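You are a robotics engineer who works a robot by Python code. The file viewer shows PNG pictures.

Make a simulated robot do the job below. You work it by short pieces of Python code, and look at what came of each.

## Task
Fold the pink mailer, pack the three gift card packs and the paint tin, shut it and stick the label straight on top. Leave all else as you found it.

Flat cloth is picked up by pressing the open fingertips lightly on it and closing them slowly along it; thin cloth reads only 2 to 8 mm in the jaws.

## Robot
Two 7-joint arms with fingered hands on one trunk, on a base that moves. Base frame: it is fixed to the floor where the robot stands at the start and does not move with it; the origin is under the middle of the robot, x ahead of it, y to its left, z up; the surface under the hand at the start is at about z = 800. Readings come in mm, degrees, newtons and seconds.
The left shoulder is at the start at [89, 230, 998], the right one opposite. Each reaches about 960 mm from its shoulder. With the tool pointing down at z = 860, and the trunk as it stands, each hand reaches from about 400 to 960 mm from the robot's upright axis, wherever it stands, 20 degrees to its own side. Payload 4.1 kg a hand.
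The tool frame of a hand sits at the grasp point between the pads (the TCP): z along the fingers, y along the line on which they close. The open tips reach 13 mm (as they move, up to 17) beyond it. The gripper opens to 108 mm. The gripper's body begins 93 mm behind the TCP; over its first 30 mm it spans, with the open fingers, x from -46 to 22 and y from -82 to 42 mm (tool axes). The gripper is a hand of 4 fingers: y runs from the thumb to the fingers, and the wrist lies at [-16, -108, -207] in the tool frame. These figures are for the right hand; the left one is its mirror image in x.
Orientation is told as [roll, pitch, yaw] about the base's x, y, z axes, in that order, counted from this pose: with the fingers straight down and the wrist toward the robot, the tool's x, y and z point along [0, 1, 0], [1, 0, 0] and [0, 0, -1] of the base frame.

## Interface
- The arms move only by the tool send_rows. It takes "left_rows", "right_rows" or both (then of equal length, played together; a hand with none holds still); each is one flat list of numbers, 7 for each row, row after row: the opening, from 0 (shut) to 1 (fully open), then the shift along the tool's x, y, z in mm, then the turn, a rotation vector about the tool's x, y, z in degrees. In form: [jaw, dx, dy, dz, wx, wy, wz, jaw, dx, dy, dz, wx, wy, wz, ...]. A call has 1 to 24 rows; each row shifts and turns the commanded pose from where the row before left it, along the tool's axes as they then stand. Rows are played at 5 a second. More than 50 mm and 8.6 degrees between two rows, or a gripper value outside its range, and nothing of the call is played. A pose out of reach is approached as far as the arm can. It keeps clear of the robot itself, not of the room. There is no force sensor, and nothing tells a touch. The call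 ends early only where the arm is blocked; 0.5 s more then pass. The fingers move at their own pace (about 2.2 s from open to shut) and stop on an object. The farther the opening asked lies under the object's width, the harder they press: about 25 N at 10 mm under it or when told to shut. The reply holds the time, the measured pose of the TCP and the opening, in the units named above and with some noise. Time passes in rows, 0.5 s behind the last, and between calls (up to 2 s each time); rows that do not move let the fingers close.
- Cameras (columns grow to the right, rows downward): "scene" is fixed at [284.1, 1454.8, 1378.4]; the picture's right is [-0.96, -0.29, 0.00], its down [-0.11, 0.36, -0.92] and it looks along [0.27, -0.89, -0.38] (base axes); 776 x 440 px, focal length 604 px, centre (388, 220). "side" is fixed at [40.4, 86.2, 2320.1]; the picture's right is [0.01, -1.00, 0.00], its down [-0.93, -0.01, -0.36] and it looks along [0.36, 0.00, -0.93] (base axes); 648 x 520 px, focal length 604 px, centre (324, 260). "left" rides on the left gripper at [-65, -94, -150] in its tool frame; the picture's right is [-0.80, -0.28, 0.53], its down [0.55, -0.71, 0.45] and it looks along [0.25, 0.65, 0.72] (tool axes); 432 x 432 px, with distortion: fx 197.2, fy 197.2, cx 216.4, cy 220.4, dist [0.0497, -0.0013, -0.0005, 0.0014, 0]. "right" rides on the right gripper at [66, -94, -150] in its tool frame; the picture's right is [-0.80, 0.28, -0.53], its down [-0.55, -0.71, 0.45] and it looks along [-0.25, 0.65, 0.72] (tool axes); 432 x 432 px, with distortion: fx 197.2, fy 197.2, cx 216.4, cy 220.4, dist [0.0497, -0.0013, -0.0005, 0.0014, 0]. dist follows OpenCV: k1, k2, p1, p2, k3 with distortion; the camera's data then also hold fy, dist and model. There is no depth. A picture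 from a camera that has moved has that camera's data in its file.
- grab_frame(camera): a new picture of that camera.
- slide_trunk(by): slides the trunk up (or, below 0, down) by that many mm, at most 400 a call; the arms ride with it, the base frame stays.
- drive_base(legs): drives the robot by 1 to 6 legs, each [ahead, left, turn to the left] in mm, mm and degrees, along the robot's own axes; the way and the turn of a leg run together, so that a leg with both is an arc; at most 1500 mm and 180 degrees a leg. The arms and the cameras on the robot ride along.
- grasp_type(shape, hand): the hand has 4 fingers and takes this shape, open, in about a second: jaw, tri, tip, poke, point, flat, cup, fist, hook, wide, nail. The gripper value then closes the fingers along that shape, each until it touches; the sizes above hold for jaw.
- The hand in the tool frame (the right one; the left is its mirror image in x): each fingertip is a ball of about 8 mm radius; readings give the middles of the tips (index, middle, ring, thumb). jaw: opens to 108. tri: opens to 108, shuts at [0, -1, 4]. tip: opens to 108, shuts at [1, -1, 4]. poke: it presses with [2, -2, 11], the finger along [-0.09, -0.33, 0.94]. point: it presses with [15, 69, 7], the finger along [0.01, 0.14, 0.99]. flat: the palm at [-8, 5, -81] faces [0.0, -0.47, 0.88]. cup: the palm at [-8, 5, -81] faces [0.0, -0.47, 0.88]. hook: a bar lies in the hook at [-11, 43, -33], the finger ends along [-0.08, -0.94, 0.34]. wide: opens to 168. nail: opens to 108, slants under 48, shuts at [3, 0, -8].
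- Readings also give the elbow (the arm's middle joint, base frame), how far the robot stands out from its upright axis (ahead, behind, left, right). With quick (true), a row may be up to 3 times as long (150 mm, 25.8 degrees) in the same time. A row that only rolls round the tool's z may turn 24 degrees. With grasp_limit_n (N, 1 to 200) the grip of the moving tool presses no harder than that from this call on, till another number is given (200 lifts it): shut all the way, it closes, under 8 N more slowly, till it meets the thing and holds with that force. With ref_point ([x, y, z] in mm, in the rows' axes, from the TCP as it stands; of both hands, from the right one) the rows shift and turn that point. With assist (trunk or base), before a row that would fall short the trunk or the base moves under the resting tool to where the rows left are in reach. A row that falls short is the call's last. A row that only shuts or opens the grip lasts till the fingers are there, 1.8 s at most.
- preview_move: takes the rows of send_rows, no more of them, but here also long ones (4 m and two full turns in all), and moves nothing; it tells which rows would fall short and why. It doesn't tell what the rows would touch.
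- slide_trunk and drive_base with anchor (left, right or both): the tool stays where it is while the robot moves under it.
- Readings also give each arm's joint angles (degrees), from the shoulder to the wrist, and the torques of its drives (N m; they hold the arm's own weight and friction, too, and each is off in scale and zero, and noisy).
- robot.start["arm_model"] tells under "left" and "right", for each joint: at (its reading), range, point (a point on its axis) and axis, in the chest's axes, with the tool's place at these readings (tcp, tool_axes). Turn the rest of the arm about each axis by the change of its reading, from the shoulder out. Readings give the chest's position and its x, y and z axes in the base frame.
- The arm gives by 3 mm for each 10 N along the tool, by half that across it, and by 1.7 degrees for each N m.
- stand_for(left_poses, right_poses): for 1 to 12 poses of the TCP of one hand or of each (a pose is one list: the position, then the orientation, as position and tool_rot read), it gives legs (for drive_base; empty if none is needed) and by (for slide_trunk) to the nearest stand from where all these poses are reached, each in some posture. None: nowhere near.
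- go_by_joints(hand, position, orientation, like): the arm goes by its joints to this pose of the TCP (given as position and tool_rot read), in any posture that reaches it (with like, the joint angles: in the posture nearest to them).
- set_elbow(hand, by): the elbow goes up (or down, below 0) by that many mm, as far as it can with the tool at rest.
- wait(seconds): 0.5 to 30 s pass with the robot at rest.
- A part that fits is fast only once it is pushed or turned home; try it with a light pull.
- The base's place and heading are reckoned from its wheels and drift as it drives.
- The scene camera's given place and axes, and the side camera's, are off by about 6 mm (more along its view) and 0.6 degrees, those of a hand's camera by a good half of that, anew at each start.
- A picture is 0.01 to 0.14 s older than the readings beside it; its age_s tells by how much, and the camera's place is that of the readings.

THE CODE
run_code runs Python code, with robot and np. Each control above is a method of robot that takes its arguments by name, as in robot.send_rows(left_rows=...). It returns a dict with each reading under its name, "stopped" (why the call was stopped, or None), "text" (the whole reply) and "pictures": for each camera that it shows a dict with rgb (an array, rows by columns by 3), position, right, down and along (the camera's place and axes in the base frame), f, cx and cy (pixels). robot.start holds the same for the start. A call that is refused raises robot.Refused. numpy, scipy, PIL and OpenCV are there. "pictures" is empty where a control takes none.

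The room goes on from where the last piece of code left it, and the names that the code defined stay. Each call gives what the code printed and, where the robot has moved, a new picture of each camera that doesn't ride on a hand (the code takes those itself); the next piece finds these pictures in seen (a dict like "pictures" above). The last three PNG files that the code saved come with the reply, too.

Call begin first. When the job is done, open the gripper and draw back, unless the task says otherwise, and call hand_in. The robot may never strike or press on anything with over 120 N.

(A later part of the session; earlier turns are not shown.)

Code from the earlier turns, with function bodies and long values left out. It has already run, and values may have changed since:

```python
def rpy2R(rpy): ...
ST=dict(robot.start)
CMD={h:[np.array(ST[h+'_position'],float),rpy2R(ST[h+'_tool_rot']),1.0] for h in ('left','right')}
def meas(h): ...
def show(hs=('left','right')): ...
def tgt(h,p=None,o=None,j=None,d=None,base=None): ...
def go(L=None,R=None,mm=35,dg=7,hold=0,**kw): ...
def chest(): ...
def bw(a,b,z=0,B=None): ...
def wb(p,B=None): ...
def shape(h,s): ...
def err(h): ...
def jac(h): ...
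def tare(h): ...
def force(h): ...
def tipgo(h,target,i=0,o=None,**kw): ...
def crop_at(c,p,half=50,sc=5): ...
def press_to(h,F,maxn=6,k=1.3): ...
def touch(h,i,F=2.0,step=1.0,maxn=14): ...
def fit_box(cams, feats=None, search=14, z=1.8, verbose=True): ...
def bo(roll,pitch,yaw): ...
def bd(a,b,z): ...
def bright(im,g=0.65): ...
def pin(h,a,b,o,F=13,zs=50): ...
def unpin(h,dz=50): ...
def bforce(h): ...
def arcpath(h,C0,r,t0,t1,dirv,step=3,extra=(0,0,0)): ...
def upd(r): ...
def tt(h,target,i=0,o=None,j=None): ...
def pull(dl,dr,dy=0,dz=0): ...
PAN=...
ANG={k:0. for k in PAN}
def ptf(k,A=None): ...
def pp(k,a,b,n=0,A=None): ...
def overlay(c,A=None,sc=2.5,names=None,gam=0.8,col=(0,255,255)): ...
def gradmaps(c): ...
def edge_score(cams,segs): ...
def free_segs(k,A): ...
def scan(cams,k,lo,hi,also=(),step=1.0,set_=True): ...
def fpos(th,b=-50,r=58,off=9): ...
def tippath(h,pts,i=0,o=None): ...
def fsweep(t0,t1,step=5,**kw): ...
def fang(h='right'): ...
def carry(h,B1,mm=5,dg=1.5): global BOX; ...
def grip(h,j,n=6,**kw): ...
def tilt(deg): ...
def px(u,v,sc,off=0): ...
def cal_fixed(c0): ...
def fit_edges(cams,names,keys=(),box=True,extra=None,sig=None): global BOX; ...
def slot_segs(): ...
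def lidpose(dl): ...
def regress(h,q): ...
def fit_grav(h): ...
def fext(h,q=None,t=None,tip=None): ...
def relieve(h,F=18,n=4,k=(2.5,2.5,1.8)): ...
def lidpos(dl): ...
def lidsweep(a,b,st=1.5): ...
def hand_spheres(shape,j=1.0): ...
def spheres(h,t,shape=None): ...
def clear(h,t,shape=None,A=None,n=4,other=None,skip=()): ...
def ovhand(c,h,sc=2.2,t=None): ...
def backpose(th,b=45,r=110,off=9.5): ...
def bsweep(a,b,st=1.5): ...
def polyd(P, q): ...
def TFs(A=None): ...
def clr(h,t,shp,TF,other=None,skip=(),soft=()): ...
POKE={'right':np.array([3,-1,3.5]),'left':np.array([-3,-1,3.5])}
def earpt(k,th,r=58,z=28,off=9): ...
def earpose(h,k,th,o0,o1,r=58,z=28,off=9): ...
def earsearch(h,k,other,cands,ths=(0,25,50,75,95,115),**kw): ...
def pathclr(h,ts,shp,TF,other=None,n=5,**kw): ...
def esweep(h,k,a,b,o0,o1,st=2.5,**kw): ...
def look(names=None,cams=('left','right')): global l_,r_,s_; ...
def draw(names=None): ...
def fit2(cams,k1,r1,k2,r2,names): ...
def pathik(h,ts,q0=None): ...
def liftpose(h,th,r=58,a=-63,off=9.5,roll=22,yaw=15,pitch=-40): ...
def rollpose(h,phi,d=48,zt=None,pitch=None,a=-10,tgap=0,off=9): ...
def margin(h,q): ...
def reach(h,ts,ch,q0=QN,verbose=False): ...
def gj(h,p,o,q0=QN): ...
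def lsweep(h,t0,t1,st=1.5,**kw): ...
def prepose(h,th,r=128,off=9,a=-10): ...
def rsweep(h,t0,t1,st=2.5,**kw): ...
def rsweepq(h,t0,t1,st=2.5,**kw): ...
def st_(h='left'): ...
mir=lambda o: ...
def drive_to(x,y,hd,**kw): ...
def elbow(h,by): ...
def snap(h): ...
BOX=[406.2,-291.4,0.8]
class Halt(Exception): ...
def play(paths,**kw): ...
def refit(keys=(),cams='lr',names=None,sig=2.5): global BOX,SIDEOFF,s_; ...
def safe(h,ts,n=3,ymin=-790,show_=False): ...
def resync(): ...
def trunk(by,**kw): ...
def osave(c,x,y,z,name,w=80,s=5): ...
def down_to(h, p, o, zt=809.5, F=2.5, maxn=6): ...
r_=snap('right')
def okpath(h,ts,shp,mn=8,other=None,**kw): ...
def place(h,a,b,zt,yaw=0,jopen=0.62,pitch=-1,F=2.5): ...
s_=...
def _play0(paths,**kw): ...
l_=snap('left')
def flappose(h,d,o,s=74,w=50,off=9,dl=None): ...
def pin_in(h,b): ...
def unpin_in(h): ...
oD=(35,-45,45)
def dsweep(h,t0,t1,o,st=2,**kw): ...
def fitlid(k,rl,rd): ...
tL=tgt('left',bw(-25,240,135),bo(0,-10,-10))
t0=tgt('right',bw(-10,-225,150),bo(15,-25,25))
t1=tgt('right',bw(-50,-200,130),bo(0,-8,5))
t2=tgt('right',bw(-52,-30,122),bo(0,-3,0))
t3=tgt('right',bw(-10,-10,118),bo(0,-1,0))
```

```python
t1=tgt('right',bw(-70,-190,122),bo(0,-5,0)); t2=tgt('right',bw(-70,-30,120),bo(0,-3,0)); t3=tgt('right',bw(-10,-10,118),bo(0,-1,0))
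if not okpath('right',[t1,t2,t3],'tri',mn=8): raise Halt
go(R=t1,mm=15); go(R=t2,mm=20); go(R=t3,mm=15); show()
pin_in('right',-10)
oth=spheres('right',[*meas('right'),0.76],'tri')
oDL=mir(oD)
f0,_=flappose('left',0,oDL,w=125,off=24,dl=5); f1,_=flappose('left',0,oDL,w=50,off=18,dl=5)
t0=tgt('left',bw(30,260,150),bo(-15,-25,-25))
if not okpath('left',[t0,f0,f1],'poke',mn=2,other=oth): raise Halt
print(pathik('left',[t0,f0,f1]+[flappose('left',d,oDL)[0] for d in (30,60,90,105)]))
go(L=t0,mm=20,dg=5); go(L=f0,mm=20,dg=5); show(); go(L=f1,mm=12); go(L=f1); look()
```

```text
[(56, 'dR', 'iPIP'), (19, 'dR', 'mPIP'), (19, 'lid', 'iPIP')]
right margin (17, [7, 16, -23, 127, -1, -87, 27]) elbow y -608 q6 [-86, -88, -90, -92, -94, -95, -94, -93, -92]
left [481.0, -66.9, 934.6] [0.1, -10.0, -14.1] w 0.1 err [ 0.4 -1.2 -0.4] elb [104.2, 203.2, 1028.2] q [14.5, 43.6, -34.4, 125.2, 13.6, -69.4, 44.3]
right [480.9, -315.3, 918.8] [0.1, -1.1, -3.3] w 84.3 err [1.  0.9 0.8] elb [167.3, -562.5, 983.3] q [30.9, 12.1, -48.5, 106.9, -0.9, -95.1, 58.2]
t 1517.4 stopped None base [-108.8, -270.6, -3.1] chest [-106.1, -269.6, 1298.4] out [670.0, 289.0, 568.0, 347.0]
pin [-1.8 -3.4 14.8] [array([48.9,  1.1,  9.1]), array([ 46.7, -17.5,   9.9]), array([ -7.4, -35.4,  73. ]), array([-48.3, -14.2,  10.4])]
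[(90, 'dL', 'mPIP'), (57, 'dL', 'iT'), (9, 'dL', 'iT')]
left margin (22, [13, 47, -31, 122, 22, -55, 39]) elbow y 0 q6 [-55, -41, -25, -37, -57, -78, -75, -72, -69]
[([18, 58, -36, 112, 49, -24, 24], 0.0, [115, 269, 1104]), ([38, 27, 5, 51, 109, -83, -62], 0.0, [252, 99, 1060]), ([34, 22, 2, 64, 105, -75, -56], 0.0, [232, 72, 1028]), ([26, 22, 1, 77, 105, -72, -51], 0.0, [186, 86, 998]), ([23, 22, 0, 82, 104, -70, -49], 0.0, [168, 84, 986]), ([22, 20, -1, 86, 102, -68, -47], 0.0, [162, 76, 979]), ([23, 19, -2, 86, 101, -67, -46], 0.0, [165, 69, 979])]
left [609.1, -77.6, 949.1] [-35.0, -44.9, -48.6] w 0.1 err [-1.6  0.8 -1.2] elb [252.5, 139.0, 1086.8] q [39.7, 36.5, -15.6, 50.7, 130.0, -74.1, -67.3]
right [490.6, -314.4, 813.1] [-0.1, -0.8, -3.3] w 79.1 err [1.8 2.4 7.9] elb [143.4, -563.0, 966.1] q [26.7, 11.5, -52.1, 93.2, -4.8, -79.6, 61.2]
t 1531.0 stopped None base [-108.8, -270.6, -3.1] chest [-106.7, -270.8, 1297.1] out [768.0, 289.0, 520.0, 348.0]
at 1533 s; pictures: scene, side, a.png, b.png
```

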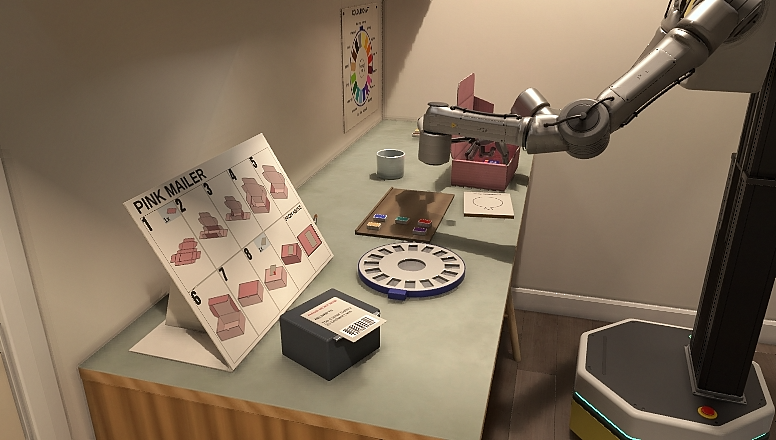

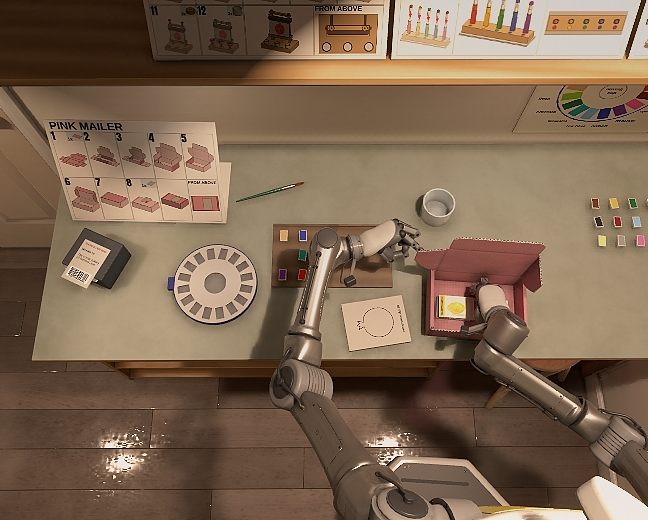

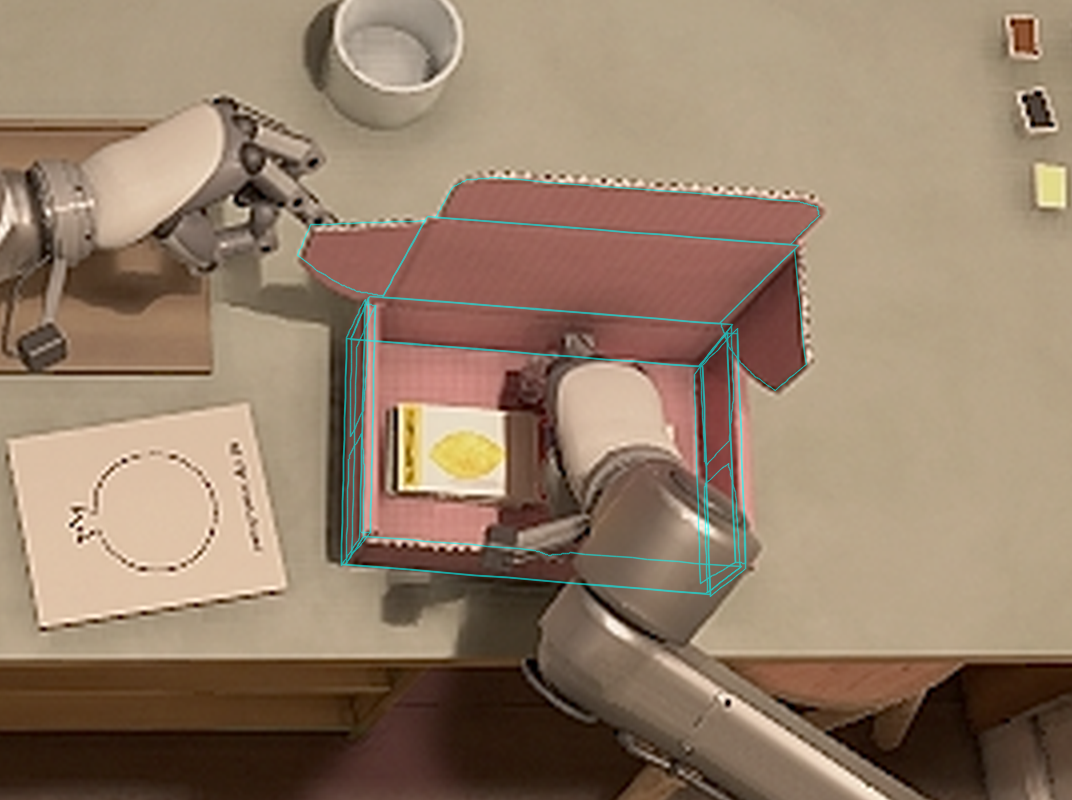

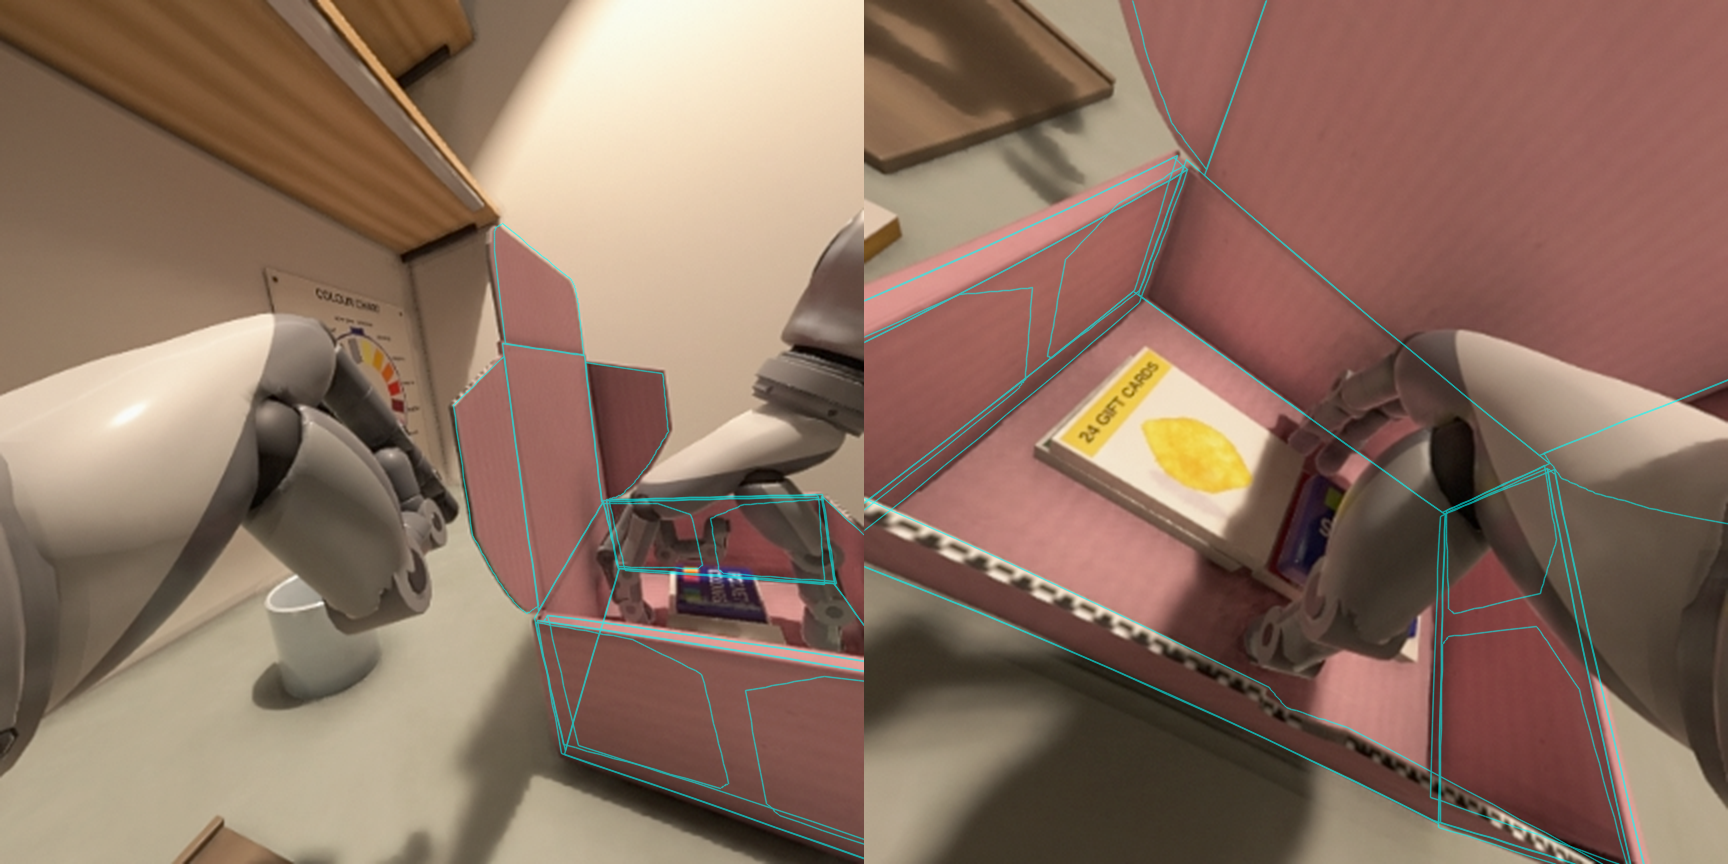

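```python
import inspect
print(BOX, ANG)
show()
```

```text
[490.47201583467324, -306.84685695277466, -3.607056628507109] {'base': 0.0, 'F': 90, 'B': 87, 'lid': 5, 'tuck': 0.0, 'eFL': 90, 'eBL': 90, 'dL': 0, 'oL': 90, 'sL': 90, 'iL': 90, 'eFR': 90, 'eBR': 90, 'dR': 79, 'oR': 90, 'sR': 90, 'iR': 90}
left [600.0, -152.2, 948.5] [-35.3, -44.8, -48.4] w 0.1 err [ 0.   0.7 -1.6] elb [244.2, 123.7, 1067.6] q [37.0, 33.4, -19.0, 61.8, 127.8, -63.8, -62.9]
right [490.5, -314.3, 813.1] [-0.1, -0.8, -3.3] w 79.1 err [1.7 2.5 7.9] elb [143.8, -560.2, 967.9] q [26.6, 11.5, -52.2, 92.8, -4.8, -79.2, 61.3]
t 1533.2 stopped None base [-108.8, -270.6, -3.1] chest [-107.3, -270.5, 1298.9] out [764.0, 289.0, 494.0, 348.0]
at 1533 s; pictures: none, as the robot has not moved
```

```python
go(L=flappose('left',-4,oDL)[0],mm=4)
dsweep('left',-4,12,oDL,st=1.2)
dsweep('left',12,60,oDL)
ANG['dL']=60
look(); show()
```

```text
left [536.3, -164.0, 944.7] [-34.8, -45.0, -48.8] w 0.1 err [-1.6  2.2 -0.8] elb [183.3, 166.6, 1043.8] q [27.3, 38.5, -22.0, 81.2, 129.0, -54.0, -59.0]
right [490.6, -314.3, 813.1] [-0.1, -0.8, -3.3] w 79.1 err [1.8 2.5 7.9] elb [142.1, -564.1, 967.4] q [26.7, 11.6, -52.1, 92.9, -4.8, -79.3, 61.2]
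t 1542.2 stopped None base [-108.8, -270.6, -3.1] chest [-107.3, -269.2, 1298.2] out [700.0, 289.0, 535.0, 348.0]
at 1542 s; pictures: scene, side, a.png, b.png
```

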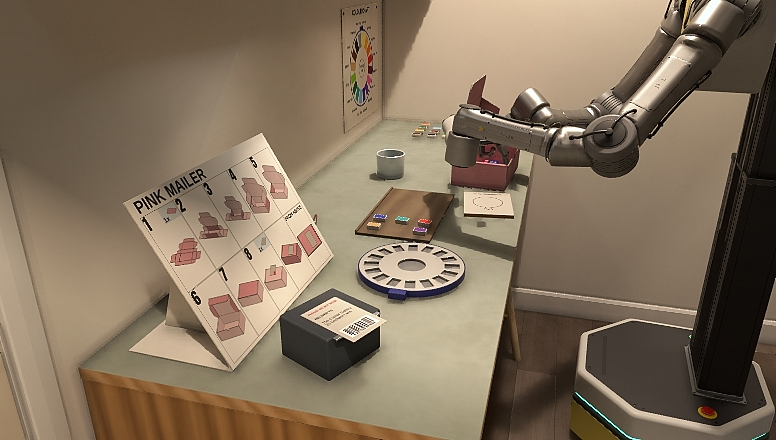

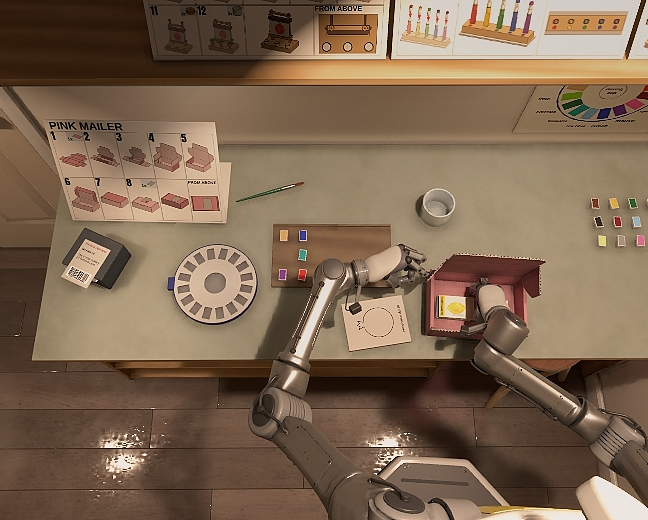

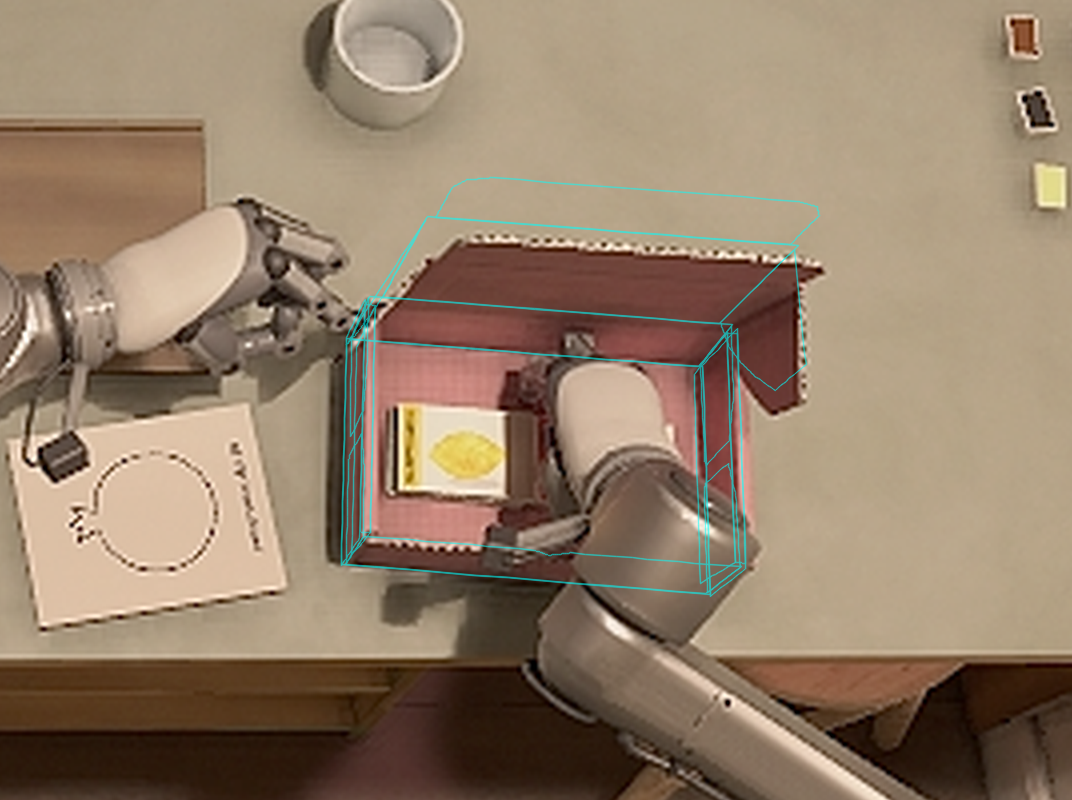

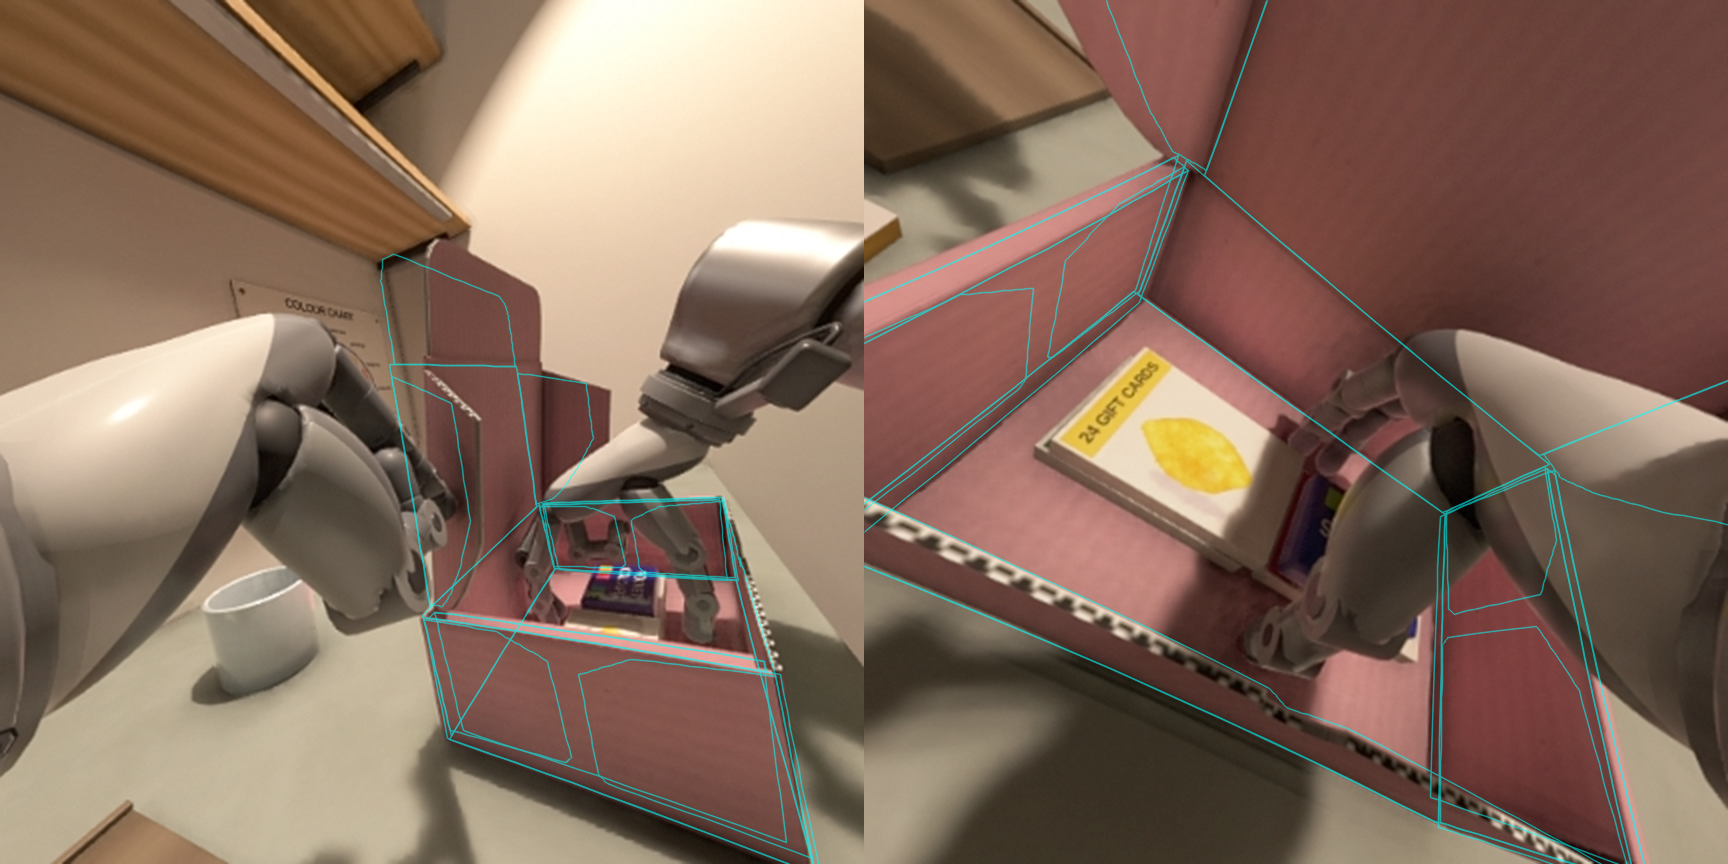

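```python
scan([s_,l_,r_],'lid',5,32,also=('tuck',)); scan([s_,l_,r_],'dL',20,75); print(ANG)
dsweep('left',60,95,oDL)
look(); fitlid('dL',(-2,28),(60,115)); print(ANG); show()
```

```text
lid [(14.0, 5.25), (26.0, 2.02), (31.0, 1.53)]
dL [(54.0, 4.87), (35.0, 3.53), (22.0, 2.97)]
{'base': 0.0, 'F': 90, 'B': 87, 'lid': 14.0, 'tuck': 0.0, 'eFL': 90, 'eBL': 90, 'dL': 54.0, 'oL': 90, 'sL': 90, 'iL': 90, 'eFR': 90, 'eBR': 90, 'dR': 79, 'oR': 90, 'sR': 90, 'iR': 90}
lid [(9.0, 5.9), (2.0, 2.13), (25.0, 1.68)]
dL [(106.0, 5.65), (73.0, 3.04), (80.0, 2.82)]
{'base': 0.0, 'F': 90, 'B': 87, 'lid': 9.0, 'tuck': 0.0, 'eFL': 90, 'eBL': 90, 'dL': 106.0, 'oL': 90, 'sL': 90, 'iL': 90, 'eFR': 90, 'eBR': 90, 'dR': 79, 'oR': 90, 'sR': 90, 'iR': 90}
left [530.2, -193.1, 950.6] [-35.5, -44.8, -48.3] w 0.1 err [-0.8  0.9  1.3] elb [186.6, 158.6, 1039.6] q [27.5, 37.3, -24.0, 84.6, 126.7, -50.0, -56.1]
right [490.5, -314.3, 813.1] [-0.1, -0.8, -3.3] w 79.1 err [1.7 2.5 7.9] elb [138.7, -561.2, 971.1] q [26.7, 11.5, -52.1, 92.9, -4.7, -79.3, 61.2]
t 1546.0 stopped None base [-108.8, -270.6, -3.1] chest [-107.5, -269.4, 1298.2] out [697.0, 289.0, 529.0, 348.0]
at 1546 s; pictures: scene, side, a.png, b.png
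```

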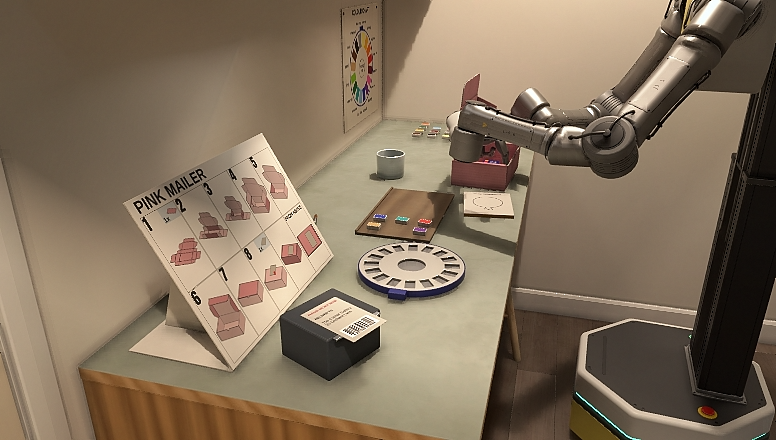

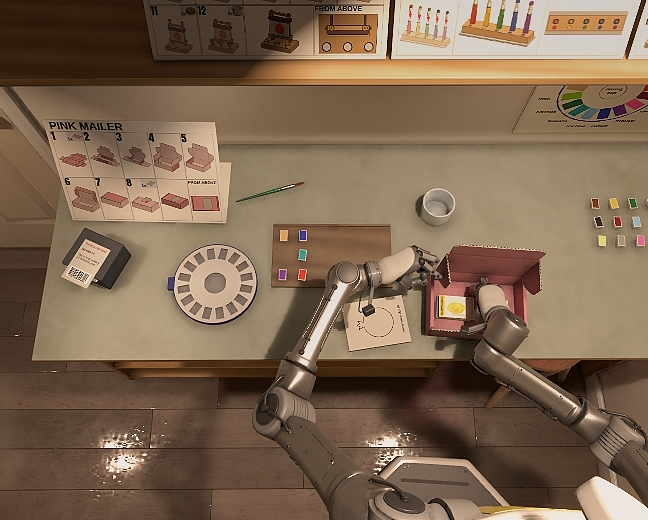

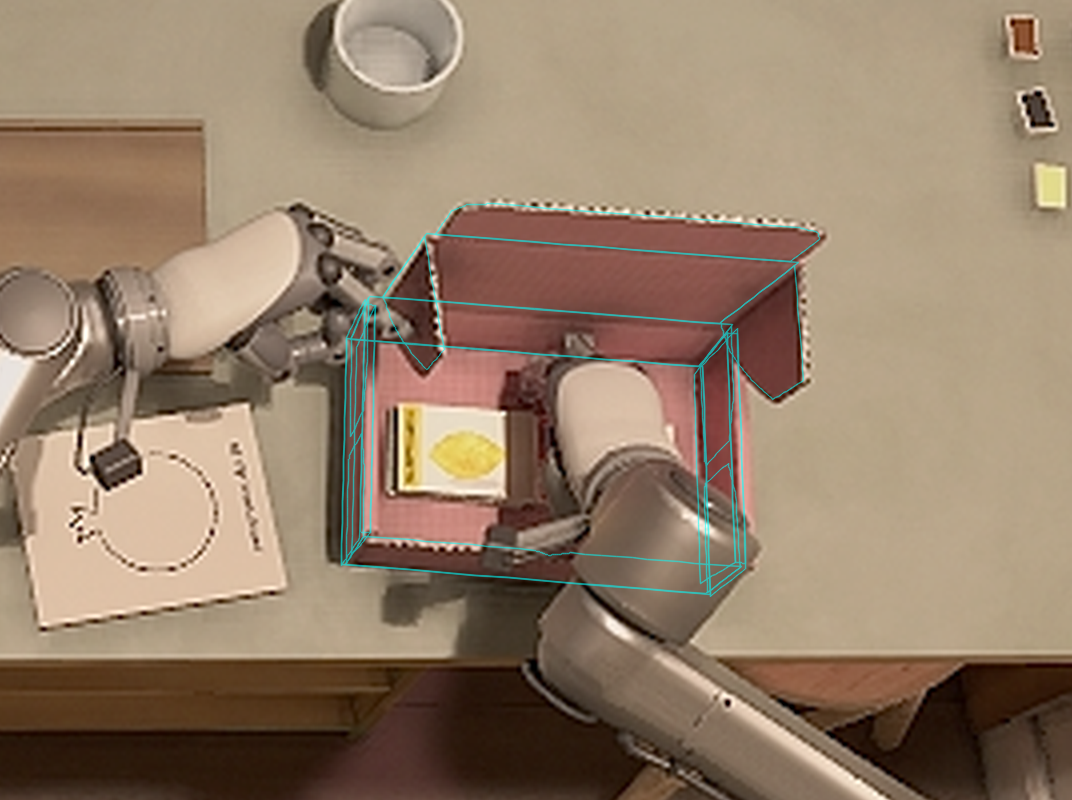

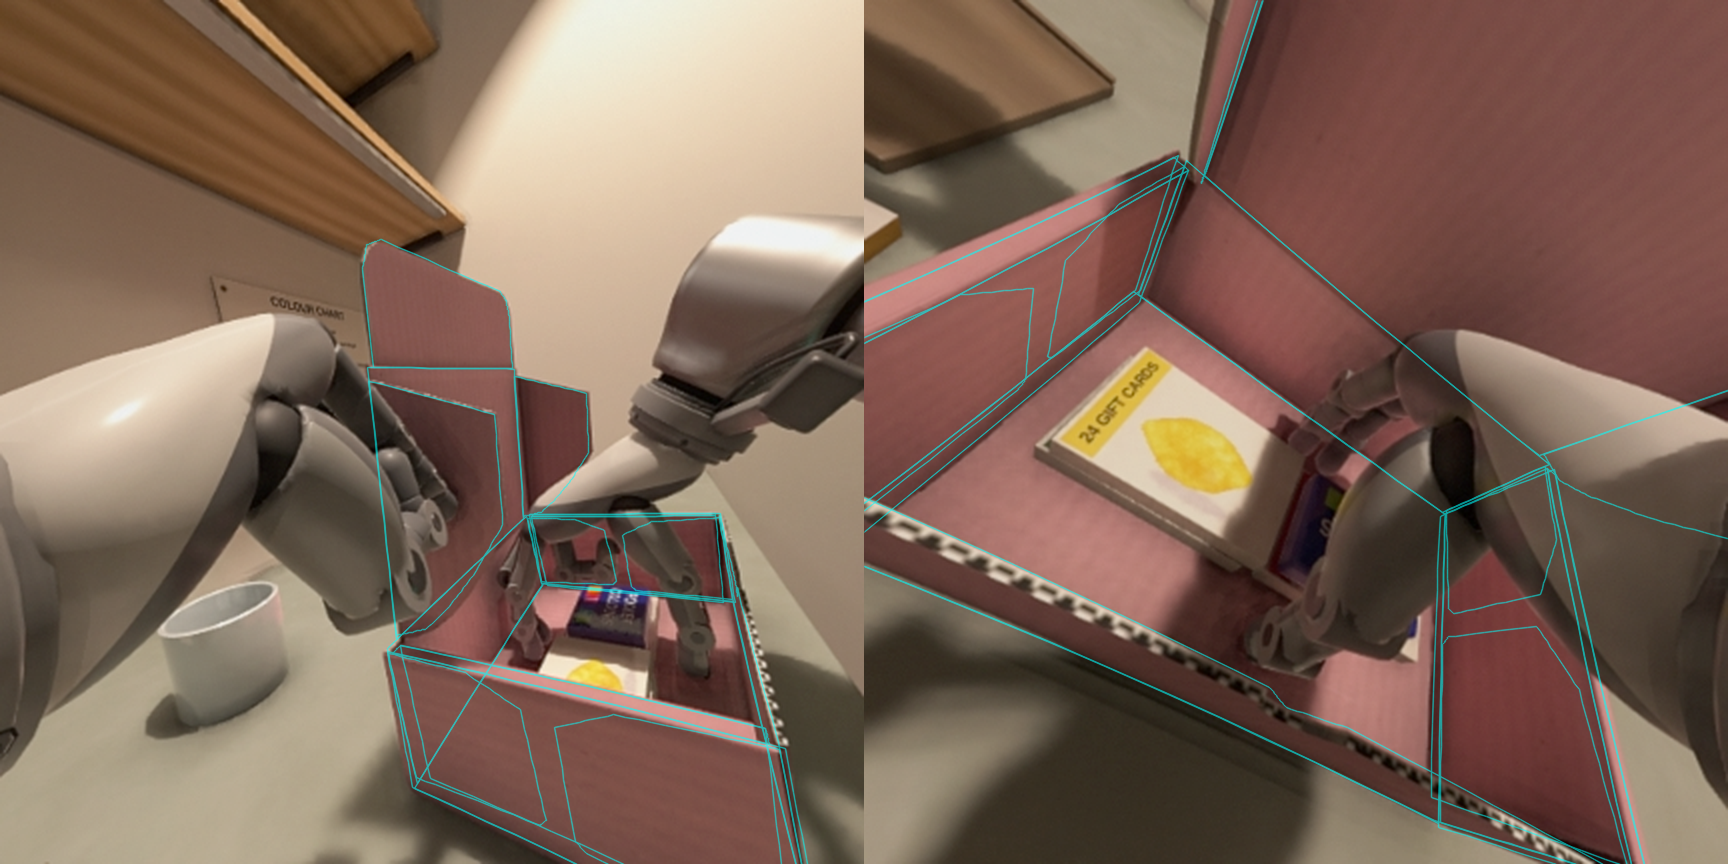

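```python
dsweep('left',95,99,oDL)
upd(robot.wait(seconds=12))
look(); fitlid('dL',(-2,28),(95,125)); print(ANG['lid'],ANG['dL'])
dsweep('left',99,66,oDL,st=4,dl=6)
go(L=flappose('left',66,oDL,off=30,dl=6)[0],mm=8)
look(); fitlid('dL',(-2,28),(65,100)); print(ANG['lid'],ANG['dL']); show()
```

```text
lid [(8.0, 5.56), (0.0, 1.79), (25.0, 1.39)]
dL [(110.0, 6.09)]
8.0 110.0
lid [(7.0, 6.25), (28.0, 0.8)]
dL [(88.0, 4.87), (79.0, 4.22), (72.0, 3.57)]
7.0 88.0
left [548.6, -150.2, 947.5] [-34.7, -44.9, -48.9] w 0.1 err [ 1.4  1.6 -0.2] elb [196.1, 161.3, 1052.3] q [28.8, 38.5, -20.9, 77.7, 129.4, -56.7, -59.7]
right [490.5, -314.2, 813.1] [-0.1, -0.8, -3.3] w 79.2 err [1.7 2.6 7.9] elb [141.0, -561.6, 965.8] q [26.7, 11.5, -52.1, 92.9, -4.7, -79.4, 61.2]
t 1562.1 stopped None base [-108.8, -270.6, -3.1] chest [-107.3, -270.4, 1297.9] out [711.0, 289.0, 533.0, 348.0]
at 1562 s; pictures: scene, side, a.png, b.png
```

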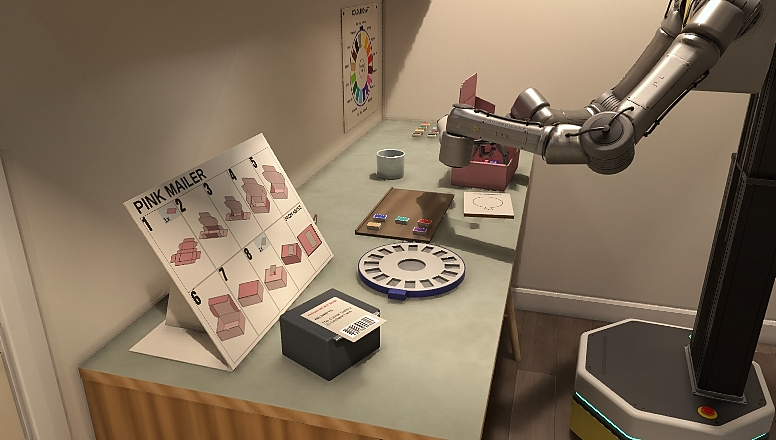

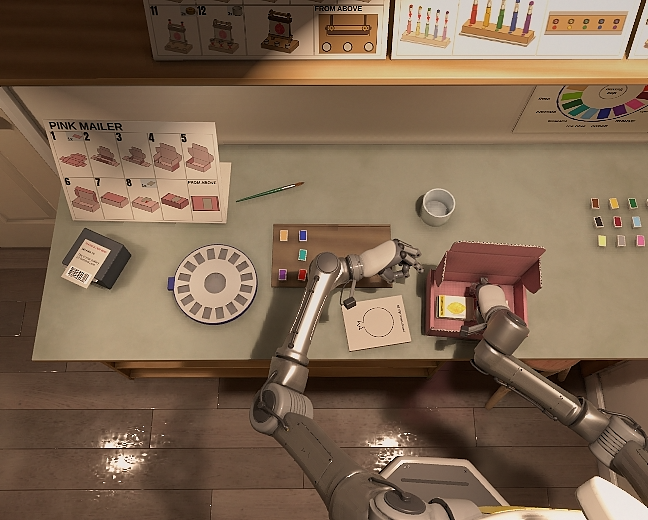

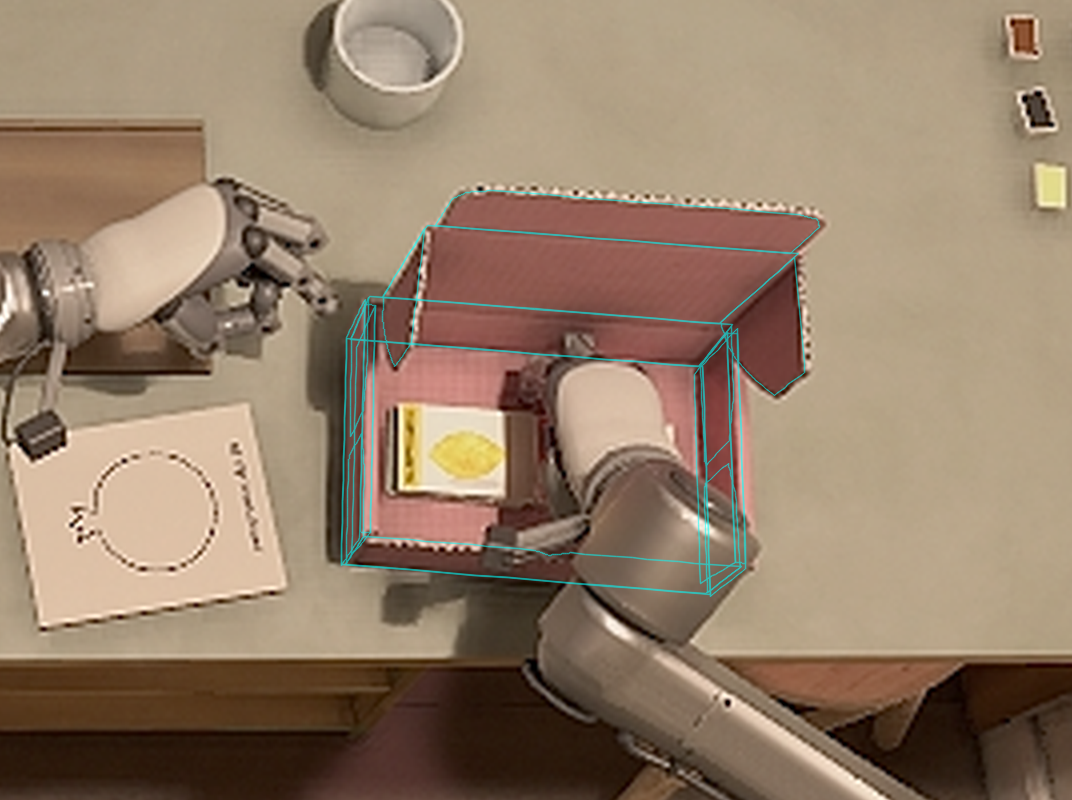

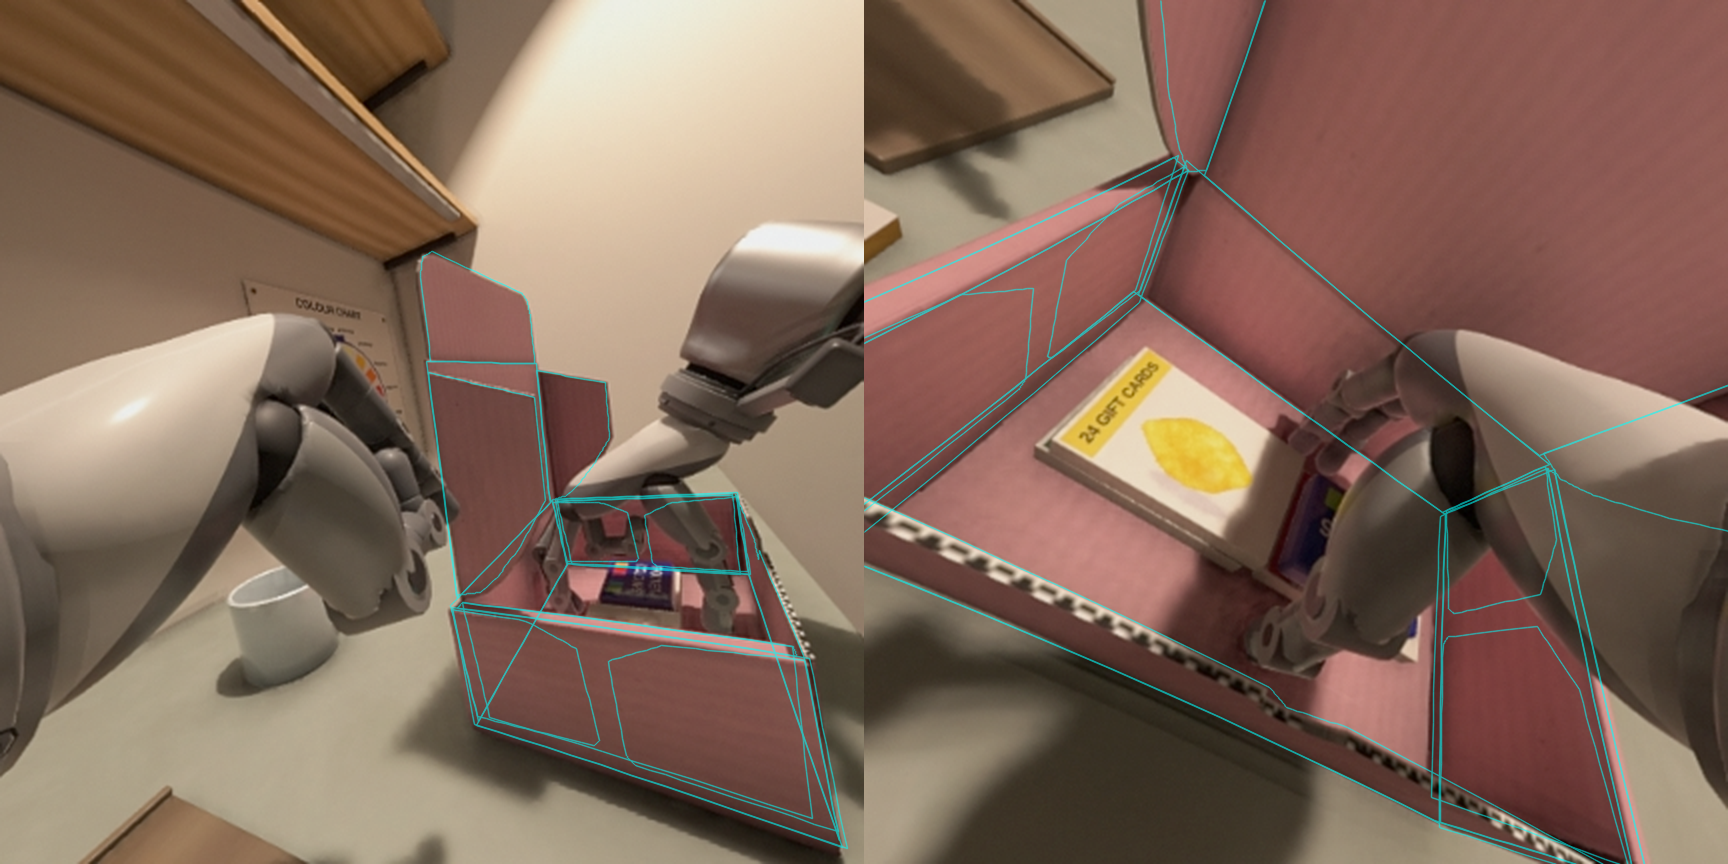

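```python
ANG['dL']=84
print(PAN['lid'],PAN['tuck'],PAN['dL'])
print(wb(pp('lid',301,0,0,ANG)),wb(pp('lid',150.5,0,0,ANG)),wb(pp('tuck',369,0,0,ANG)))
```

```text
('B', ((150.5, 0), (0, -1)), [(150.5, -107.3), (301, -107.3), (301, 107.3), (150.5, 107.3)]) ('lid', ((301, 0), (0, -1)), [(301, -102.5), (350, -102.5), (363, -97), (369, -84), (369, 84), (363, 97), (350, 102.5), (301, 102.5)]) ('lid', ((0, 107.3), (1, 0)), [(153, 107.3), (158, 125), (170, 138), (190, 154), (217, 171), (272, 171), (294, 107.3)])
[ 70.6   0.  224.1] [81.1  0.  74. ] [ 65.9  -0.  292. ]
at 1562 s; pictures: none, as the robot has not moved
```

```python
print(POKE, chest()[0] if isinstance(chest(),tuple) else chest())
print(robot.start['arm_model']['left']['joints'] if 'joints' in robot.start['arm_model']['left'] else robot.start['arm_model']['left'])
```

```text
{'right': array([ 3. , -1. ,  3.5]), 'left': array([-3. , -1. ,  3.5])} [-107.3 -270.4 1297.9]
{'at': [116.51, 25.89, -75.01, 61.39, -97.98, 85.07, -119.0], 'range': [[-66.0, 170.0], [-23.0, 147.0], [-147.0, 147.0], [2.0, 144.0], [-164.0, 164.0], [-115.0, 115.0], [-172.0, 172.0]], 'point': [[66.6, 168.0, 0.1], [86.0, 232.4, 30.1], [187.4, 234.2, 84.0], [424.5, 206.7, 209.9], [494.8, 130.3, 246.9], [547.4, -96.9, 263.6], [580.8, -97.0, 219.9]], 'axis': [[0.001, -0.9561, -0.2932], [-0.4494, -0.2624, 0.854], [-0.8829, -0.0153, -0.4693], [0.4693, 0.0039, -0.883], [-0.4362, 0.8705, -0.228], [0.6952, 0.4869, 0.5288], [-0.6067, 0.003, 0.7949]], 'slides': [False, False, False, False, False, False, False], 'tcp': [656.9, -113.9, 57.4], 'tool_axes': [[-0.0001, 1.0, -0.0038], [1.0, 0.0001, 0.0061], [0.0061, -0.0038, -1.0]]}
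at 1562 s; pictures: none, as the robot has not moved
```

```python
FT=np.array([-12,113,-22.5])
def backpose(lam,s,b,o,off=9):
    A=dict(ANG);A['lid']=lam
    p=pp('lid',150.5+s,b,off,A); R=rpy2R(bo(*o)); return [p-R@FT,R,1.0],A
def tuckpose(tau,o,lam,r=52,b=15,off=9,h='left'):
    A=dict(ANG);A['lid']=lam;A['tuck']=tau
    p=pp('tuck',301+r,b,-off,A); R=rpy2R(bo(*o)); return [p-R@POKE[h],R,CMD[h][2]],A
ch=chest()
for o in [(0,-38,0),(0,-45,0),(0,-52,0),(0,-45,12),(0,-52,12)]:
  for s in (115,125,132):
    t,A=backpose(15,s,-5,o); A['tuck']=105
    print(o,s,np.round(wb(t[0])),[ (round(c[0]),c[1],c[2]) for c in [clr('right',t,'flat',TFs(A),skip=[('lid','mT'),('lid','iT'),('lid','rT')])]], reach('right',[t],ch,q0=ST['right_joint angles'],verbose=True))
tb,_=backpose(15,125,-5,(0,-45,8)); OT=spheres('right',tb,'flat')
for o in [(-35,-45,-45),(-20,-20,-45),(0,0,0),(0,0,-30),(0,-15,-30),(0,-15,-60),(0,-30,-70),(-15,-10,-30),(-15,-25,-45)]:
    L=[tuckpose(x,o,15) for x in (-5,20,45,70,90,108)]
    cs=min(clr('left',t,'poke',TFs(A),OT,skip=[('tuck','iT')]) for t,A in L)
    rr=reach('left',[t for t,A in L],ch,q0=ST['left_joint angles'],verbose=True)
    print(o,(round(cs[0]),cs[1],cs[2]),rr[0],rr[1][0],rr[1][-1])
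```

```text
(0, -38, 0) 115 [-27.   7.  97.] [(-1, 'tuck', 'mPIP')] (40, [([21, 17, -65, 99, -48, -72, 84], [97, -594, 954])])
(0, -38, 0) 125 [-29.   7. 107.] [(-11, 'tuck', 'mPIP')] (40, [([21, 17, -65, 101, -48, -73, 82], [97, -594, 954])])
(0, -38, 0) 132 [-30.   7. 114.] [(-6, 'tuck', 'iPIP')] (40, [([21, 17, -65, 102, -48, -74, 81], [97, -593, 954])])
(0, -45, 0) 115 [-16.   7.  89.] [(4, 'tuck', 'mPIP')] (42, [([23, 19, -70, 93, -56, -72, 95], [113, -603, 963])])
(0, -45, 0) 125 [-18.   7.  99.] [(-6, 'tuck', 'mPIP')] (42, [([23, 19, -69, 95, -55, -72, 93], [111, -603, 962])])
(0, -45, 0) 132 [-19.   7. 105.] [(-10, 'tuck', 'iPIP')] (41, [([23, 18, -69, 96, -55, -73, 92], [110, -603, 962])])
(0, -52, 0) 115 [-3.  7. 82.] [(9, 'tuck', 'mPIP')] (41, [([27, 19, -75, 86, -62, -74, 106], [134, -606, 975])])
(0, -52, 0) 125 [-6.  7. 91.] [(-1, 'tuck', 'mPIP')] (41, [([27, 20, -74, 88, -61, -74, 104], [132, -608, 974])])
(0, -52, 0) 132 [-7.  7. 98.] [(-7, 'tuck', 'mPIP')] (41, [([27, 20, -74, 89, -61, -74, 102], [131, -609, 974])])
(0, -45, 12) 115 [-17.  -7.  89.] [(4, 'tuck', 'mPIP')] (47, [([20, 26, -66, 97, -57, -55, 95], [91, -650, 970])])
(0, -45, 12) 125 [-19.  -7.  99.] [(-5, 'tuck', 'mPIP')] (45, [([20, 25, -65, 99, -56, -55, 92], [88, -650, 968])])
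(0, -45, 12) 132 [-20.  -7. 105.] [(-10, 'tuck', 'iPIP')] (44, [([19, 25, -64, 100, -56, -55, 90], [85, -649, 967])])
(0, -52, 12) 115 [-5. -4. 82.] [(10, 'tuck', 'mPIP')] (51, [([27, 28, -74, 90, -65, -60, 111], [129, -658, 991])])
(0, -52, 12) 125 [-7. -4. 91.] [(0, 'tuck', 'mPIP')] (51, [([26, 28, -73, 92, -65, -60, 108], [125, -659, 990])])
(0, -52, 12) 132 [-8. -4. 98.] [(-7, 'tuck', 'mPIP')] (51, [([26, 28, -72, 93, -64, -60, 107], [122, -660, 989])])
(-35, -45, -45) (-11, 'tuck', 'tIP') 38 ([41, 40, -36, 97, 118, -32, -33], [254, 153, 1100]) ([32, 40, -37, 102, 117, -30, -40], [207, 163, 1058])
(-20, -20, -45) (-1, 'tuck', 'tIP') 28 ([40, 26, -26, 107, 62, -65, 11], [261, 76, 1058]) ([30, 26, -29, 113, 56, -62, 9], [203, 89, 1010])
(0, 0, 0) (3, 'other', 'iT') 4 ([50, 12, -38, 104, 15, -108, 54], [297, -41, 1076]) ([40, 12, -44, 111, 8, -106, 57], [250, -20, 1024])
(0, 0, -30) (3, 'other', 'iT') 19 ([51, 20, -36, 107, 35, -94, 32], [305, 12, 1092]) ([41, 20, -42, 114, 27, -91, 34], [258, 32, 1039])
(0, -15, -30) (2, 'tuck', 'iDIP') 23 ([38, 11, -28, 114, 18, -87, 20], [243, -20, 1017]) ([27, 11, -34, 119, 11, -81, 21], [177, -3, 970])
(0, -15, -60) (1, 'tuck', 'tIP') 26 ([45, 27, -31, 109, 57, -71, 0], [283, 71, 1082]) ([35, 27, -35, 116, 49, -68, 1], [230, 86, 1031])
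(0, -30, -70) (-7, 'tuck', 'tIP') 29 ([41, 32, -29, 107, 75, -55, -19], [262, 107, 1076]) ([31, 32, -32, 113, 69, -51, -20], [208, 121, 1031])
(-15, -10, -30) (3, 'other', 'iT') 25 ([41, 18, -26, 110, 39, -83, 28], [264, 22, 1043]) ([30, 18, -30, 117, 32, -79, 27], [203, 37, 993])
(-15, -25, -45) (-1, 'tuck', 'tIP') 25 ([36, 21, -22, 110, 53, -66, 6], [239, 54, 1027]) ([25, 21, -25, 116, 48, -62, 4], [175, 64, 982])
at 1562 s; pictures: none, as the robot has not moved
```

```python
unpin_in('right')
ts=[tgt('right',bw(-95,-5,135),bo(0,-10,4))]
print(okpath('right',ts,'tri'))
go(R=ts[0],mm=20); shape('right','flat')
# left hand up and away
tl=tgt('left',bw(90,200,250),bo(-15,-20,-45))
print(okpath('left',[tl],'poke')); 
if okpath('left',[tl],'poke'): go(L=tl,mm=25)
trunk(70)
look(); show()
```

```text
[(32, 'F', 'tT')]
right margin (18, [22, 15, -58, 122, -15, -97, 60]) elbow y -582 q6 [-95, -96, -96]
True
[(43, 'dL', 'iT')]
left margin (43, [32, 47, -28, 88, 121, -46, -45]) elbow y 0 q6 [-46, -40, -42]
True
[(43, 'dL', 'iT')]
left margin (43, [32, 47, -28, 88, 121, -46, -45]) elbow y 0 q6 [-46, -40, -42]
left [590.9, -116.6, 1120.6] [-15.3, -20.0, -48.4] w 0.1 err [0. 0. 0.] elb [235.9, 239.1, 1287.5] q [49.1, 61.8, -48.1, 101.5, 97.9, -36.4, -8.5]
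right [396.0, -306.4, 1003.6] [-0.1, -9.8, 0.1] w 104.1 err [0. 0. 0.] elb [114.8, -584.3, 1028.4] q [22.6, 14.9, -58.5, 122.0, -15.2, -97.3, 60.1]
t 1571.3 stopped None base [-108.8, -270.6, -3.1] chest [-104.9, -270.6, 1367.1] out [748.0, 289.0, 610.0, 376.0]
at 1571 s; pictures: scene, side, a.png, b.png
```

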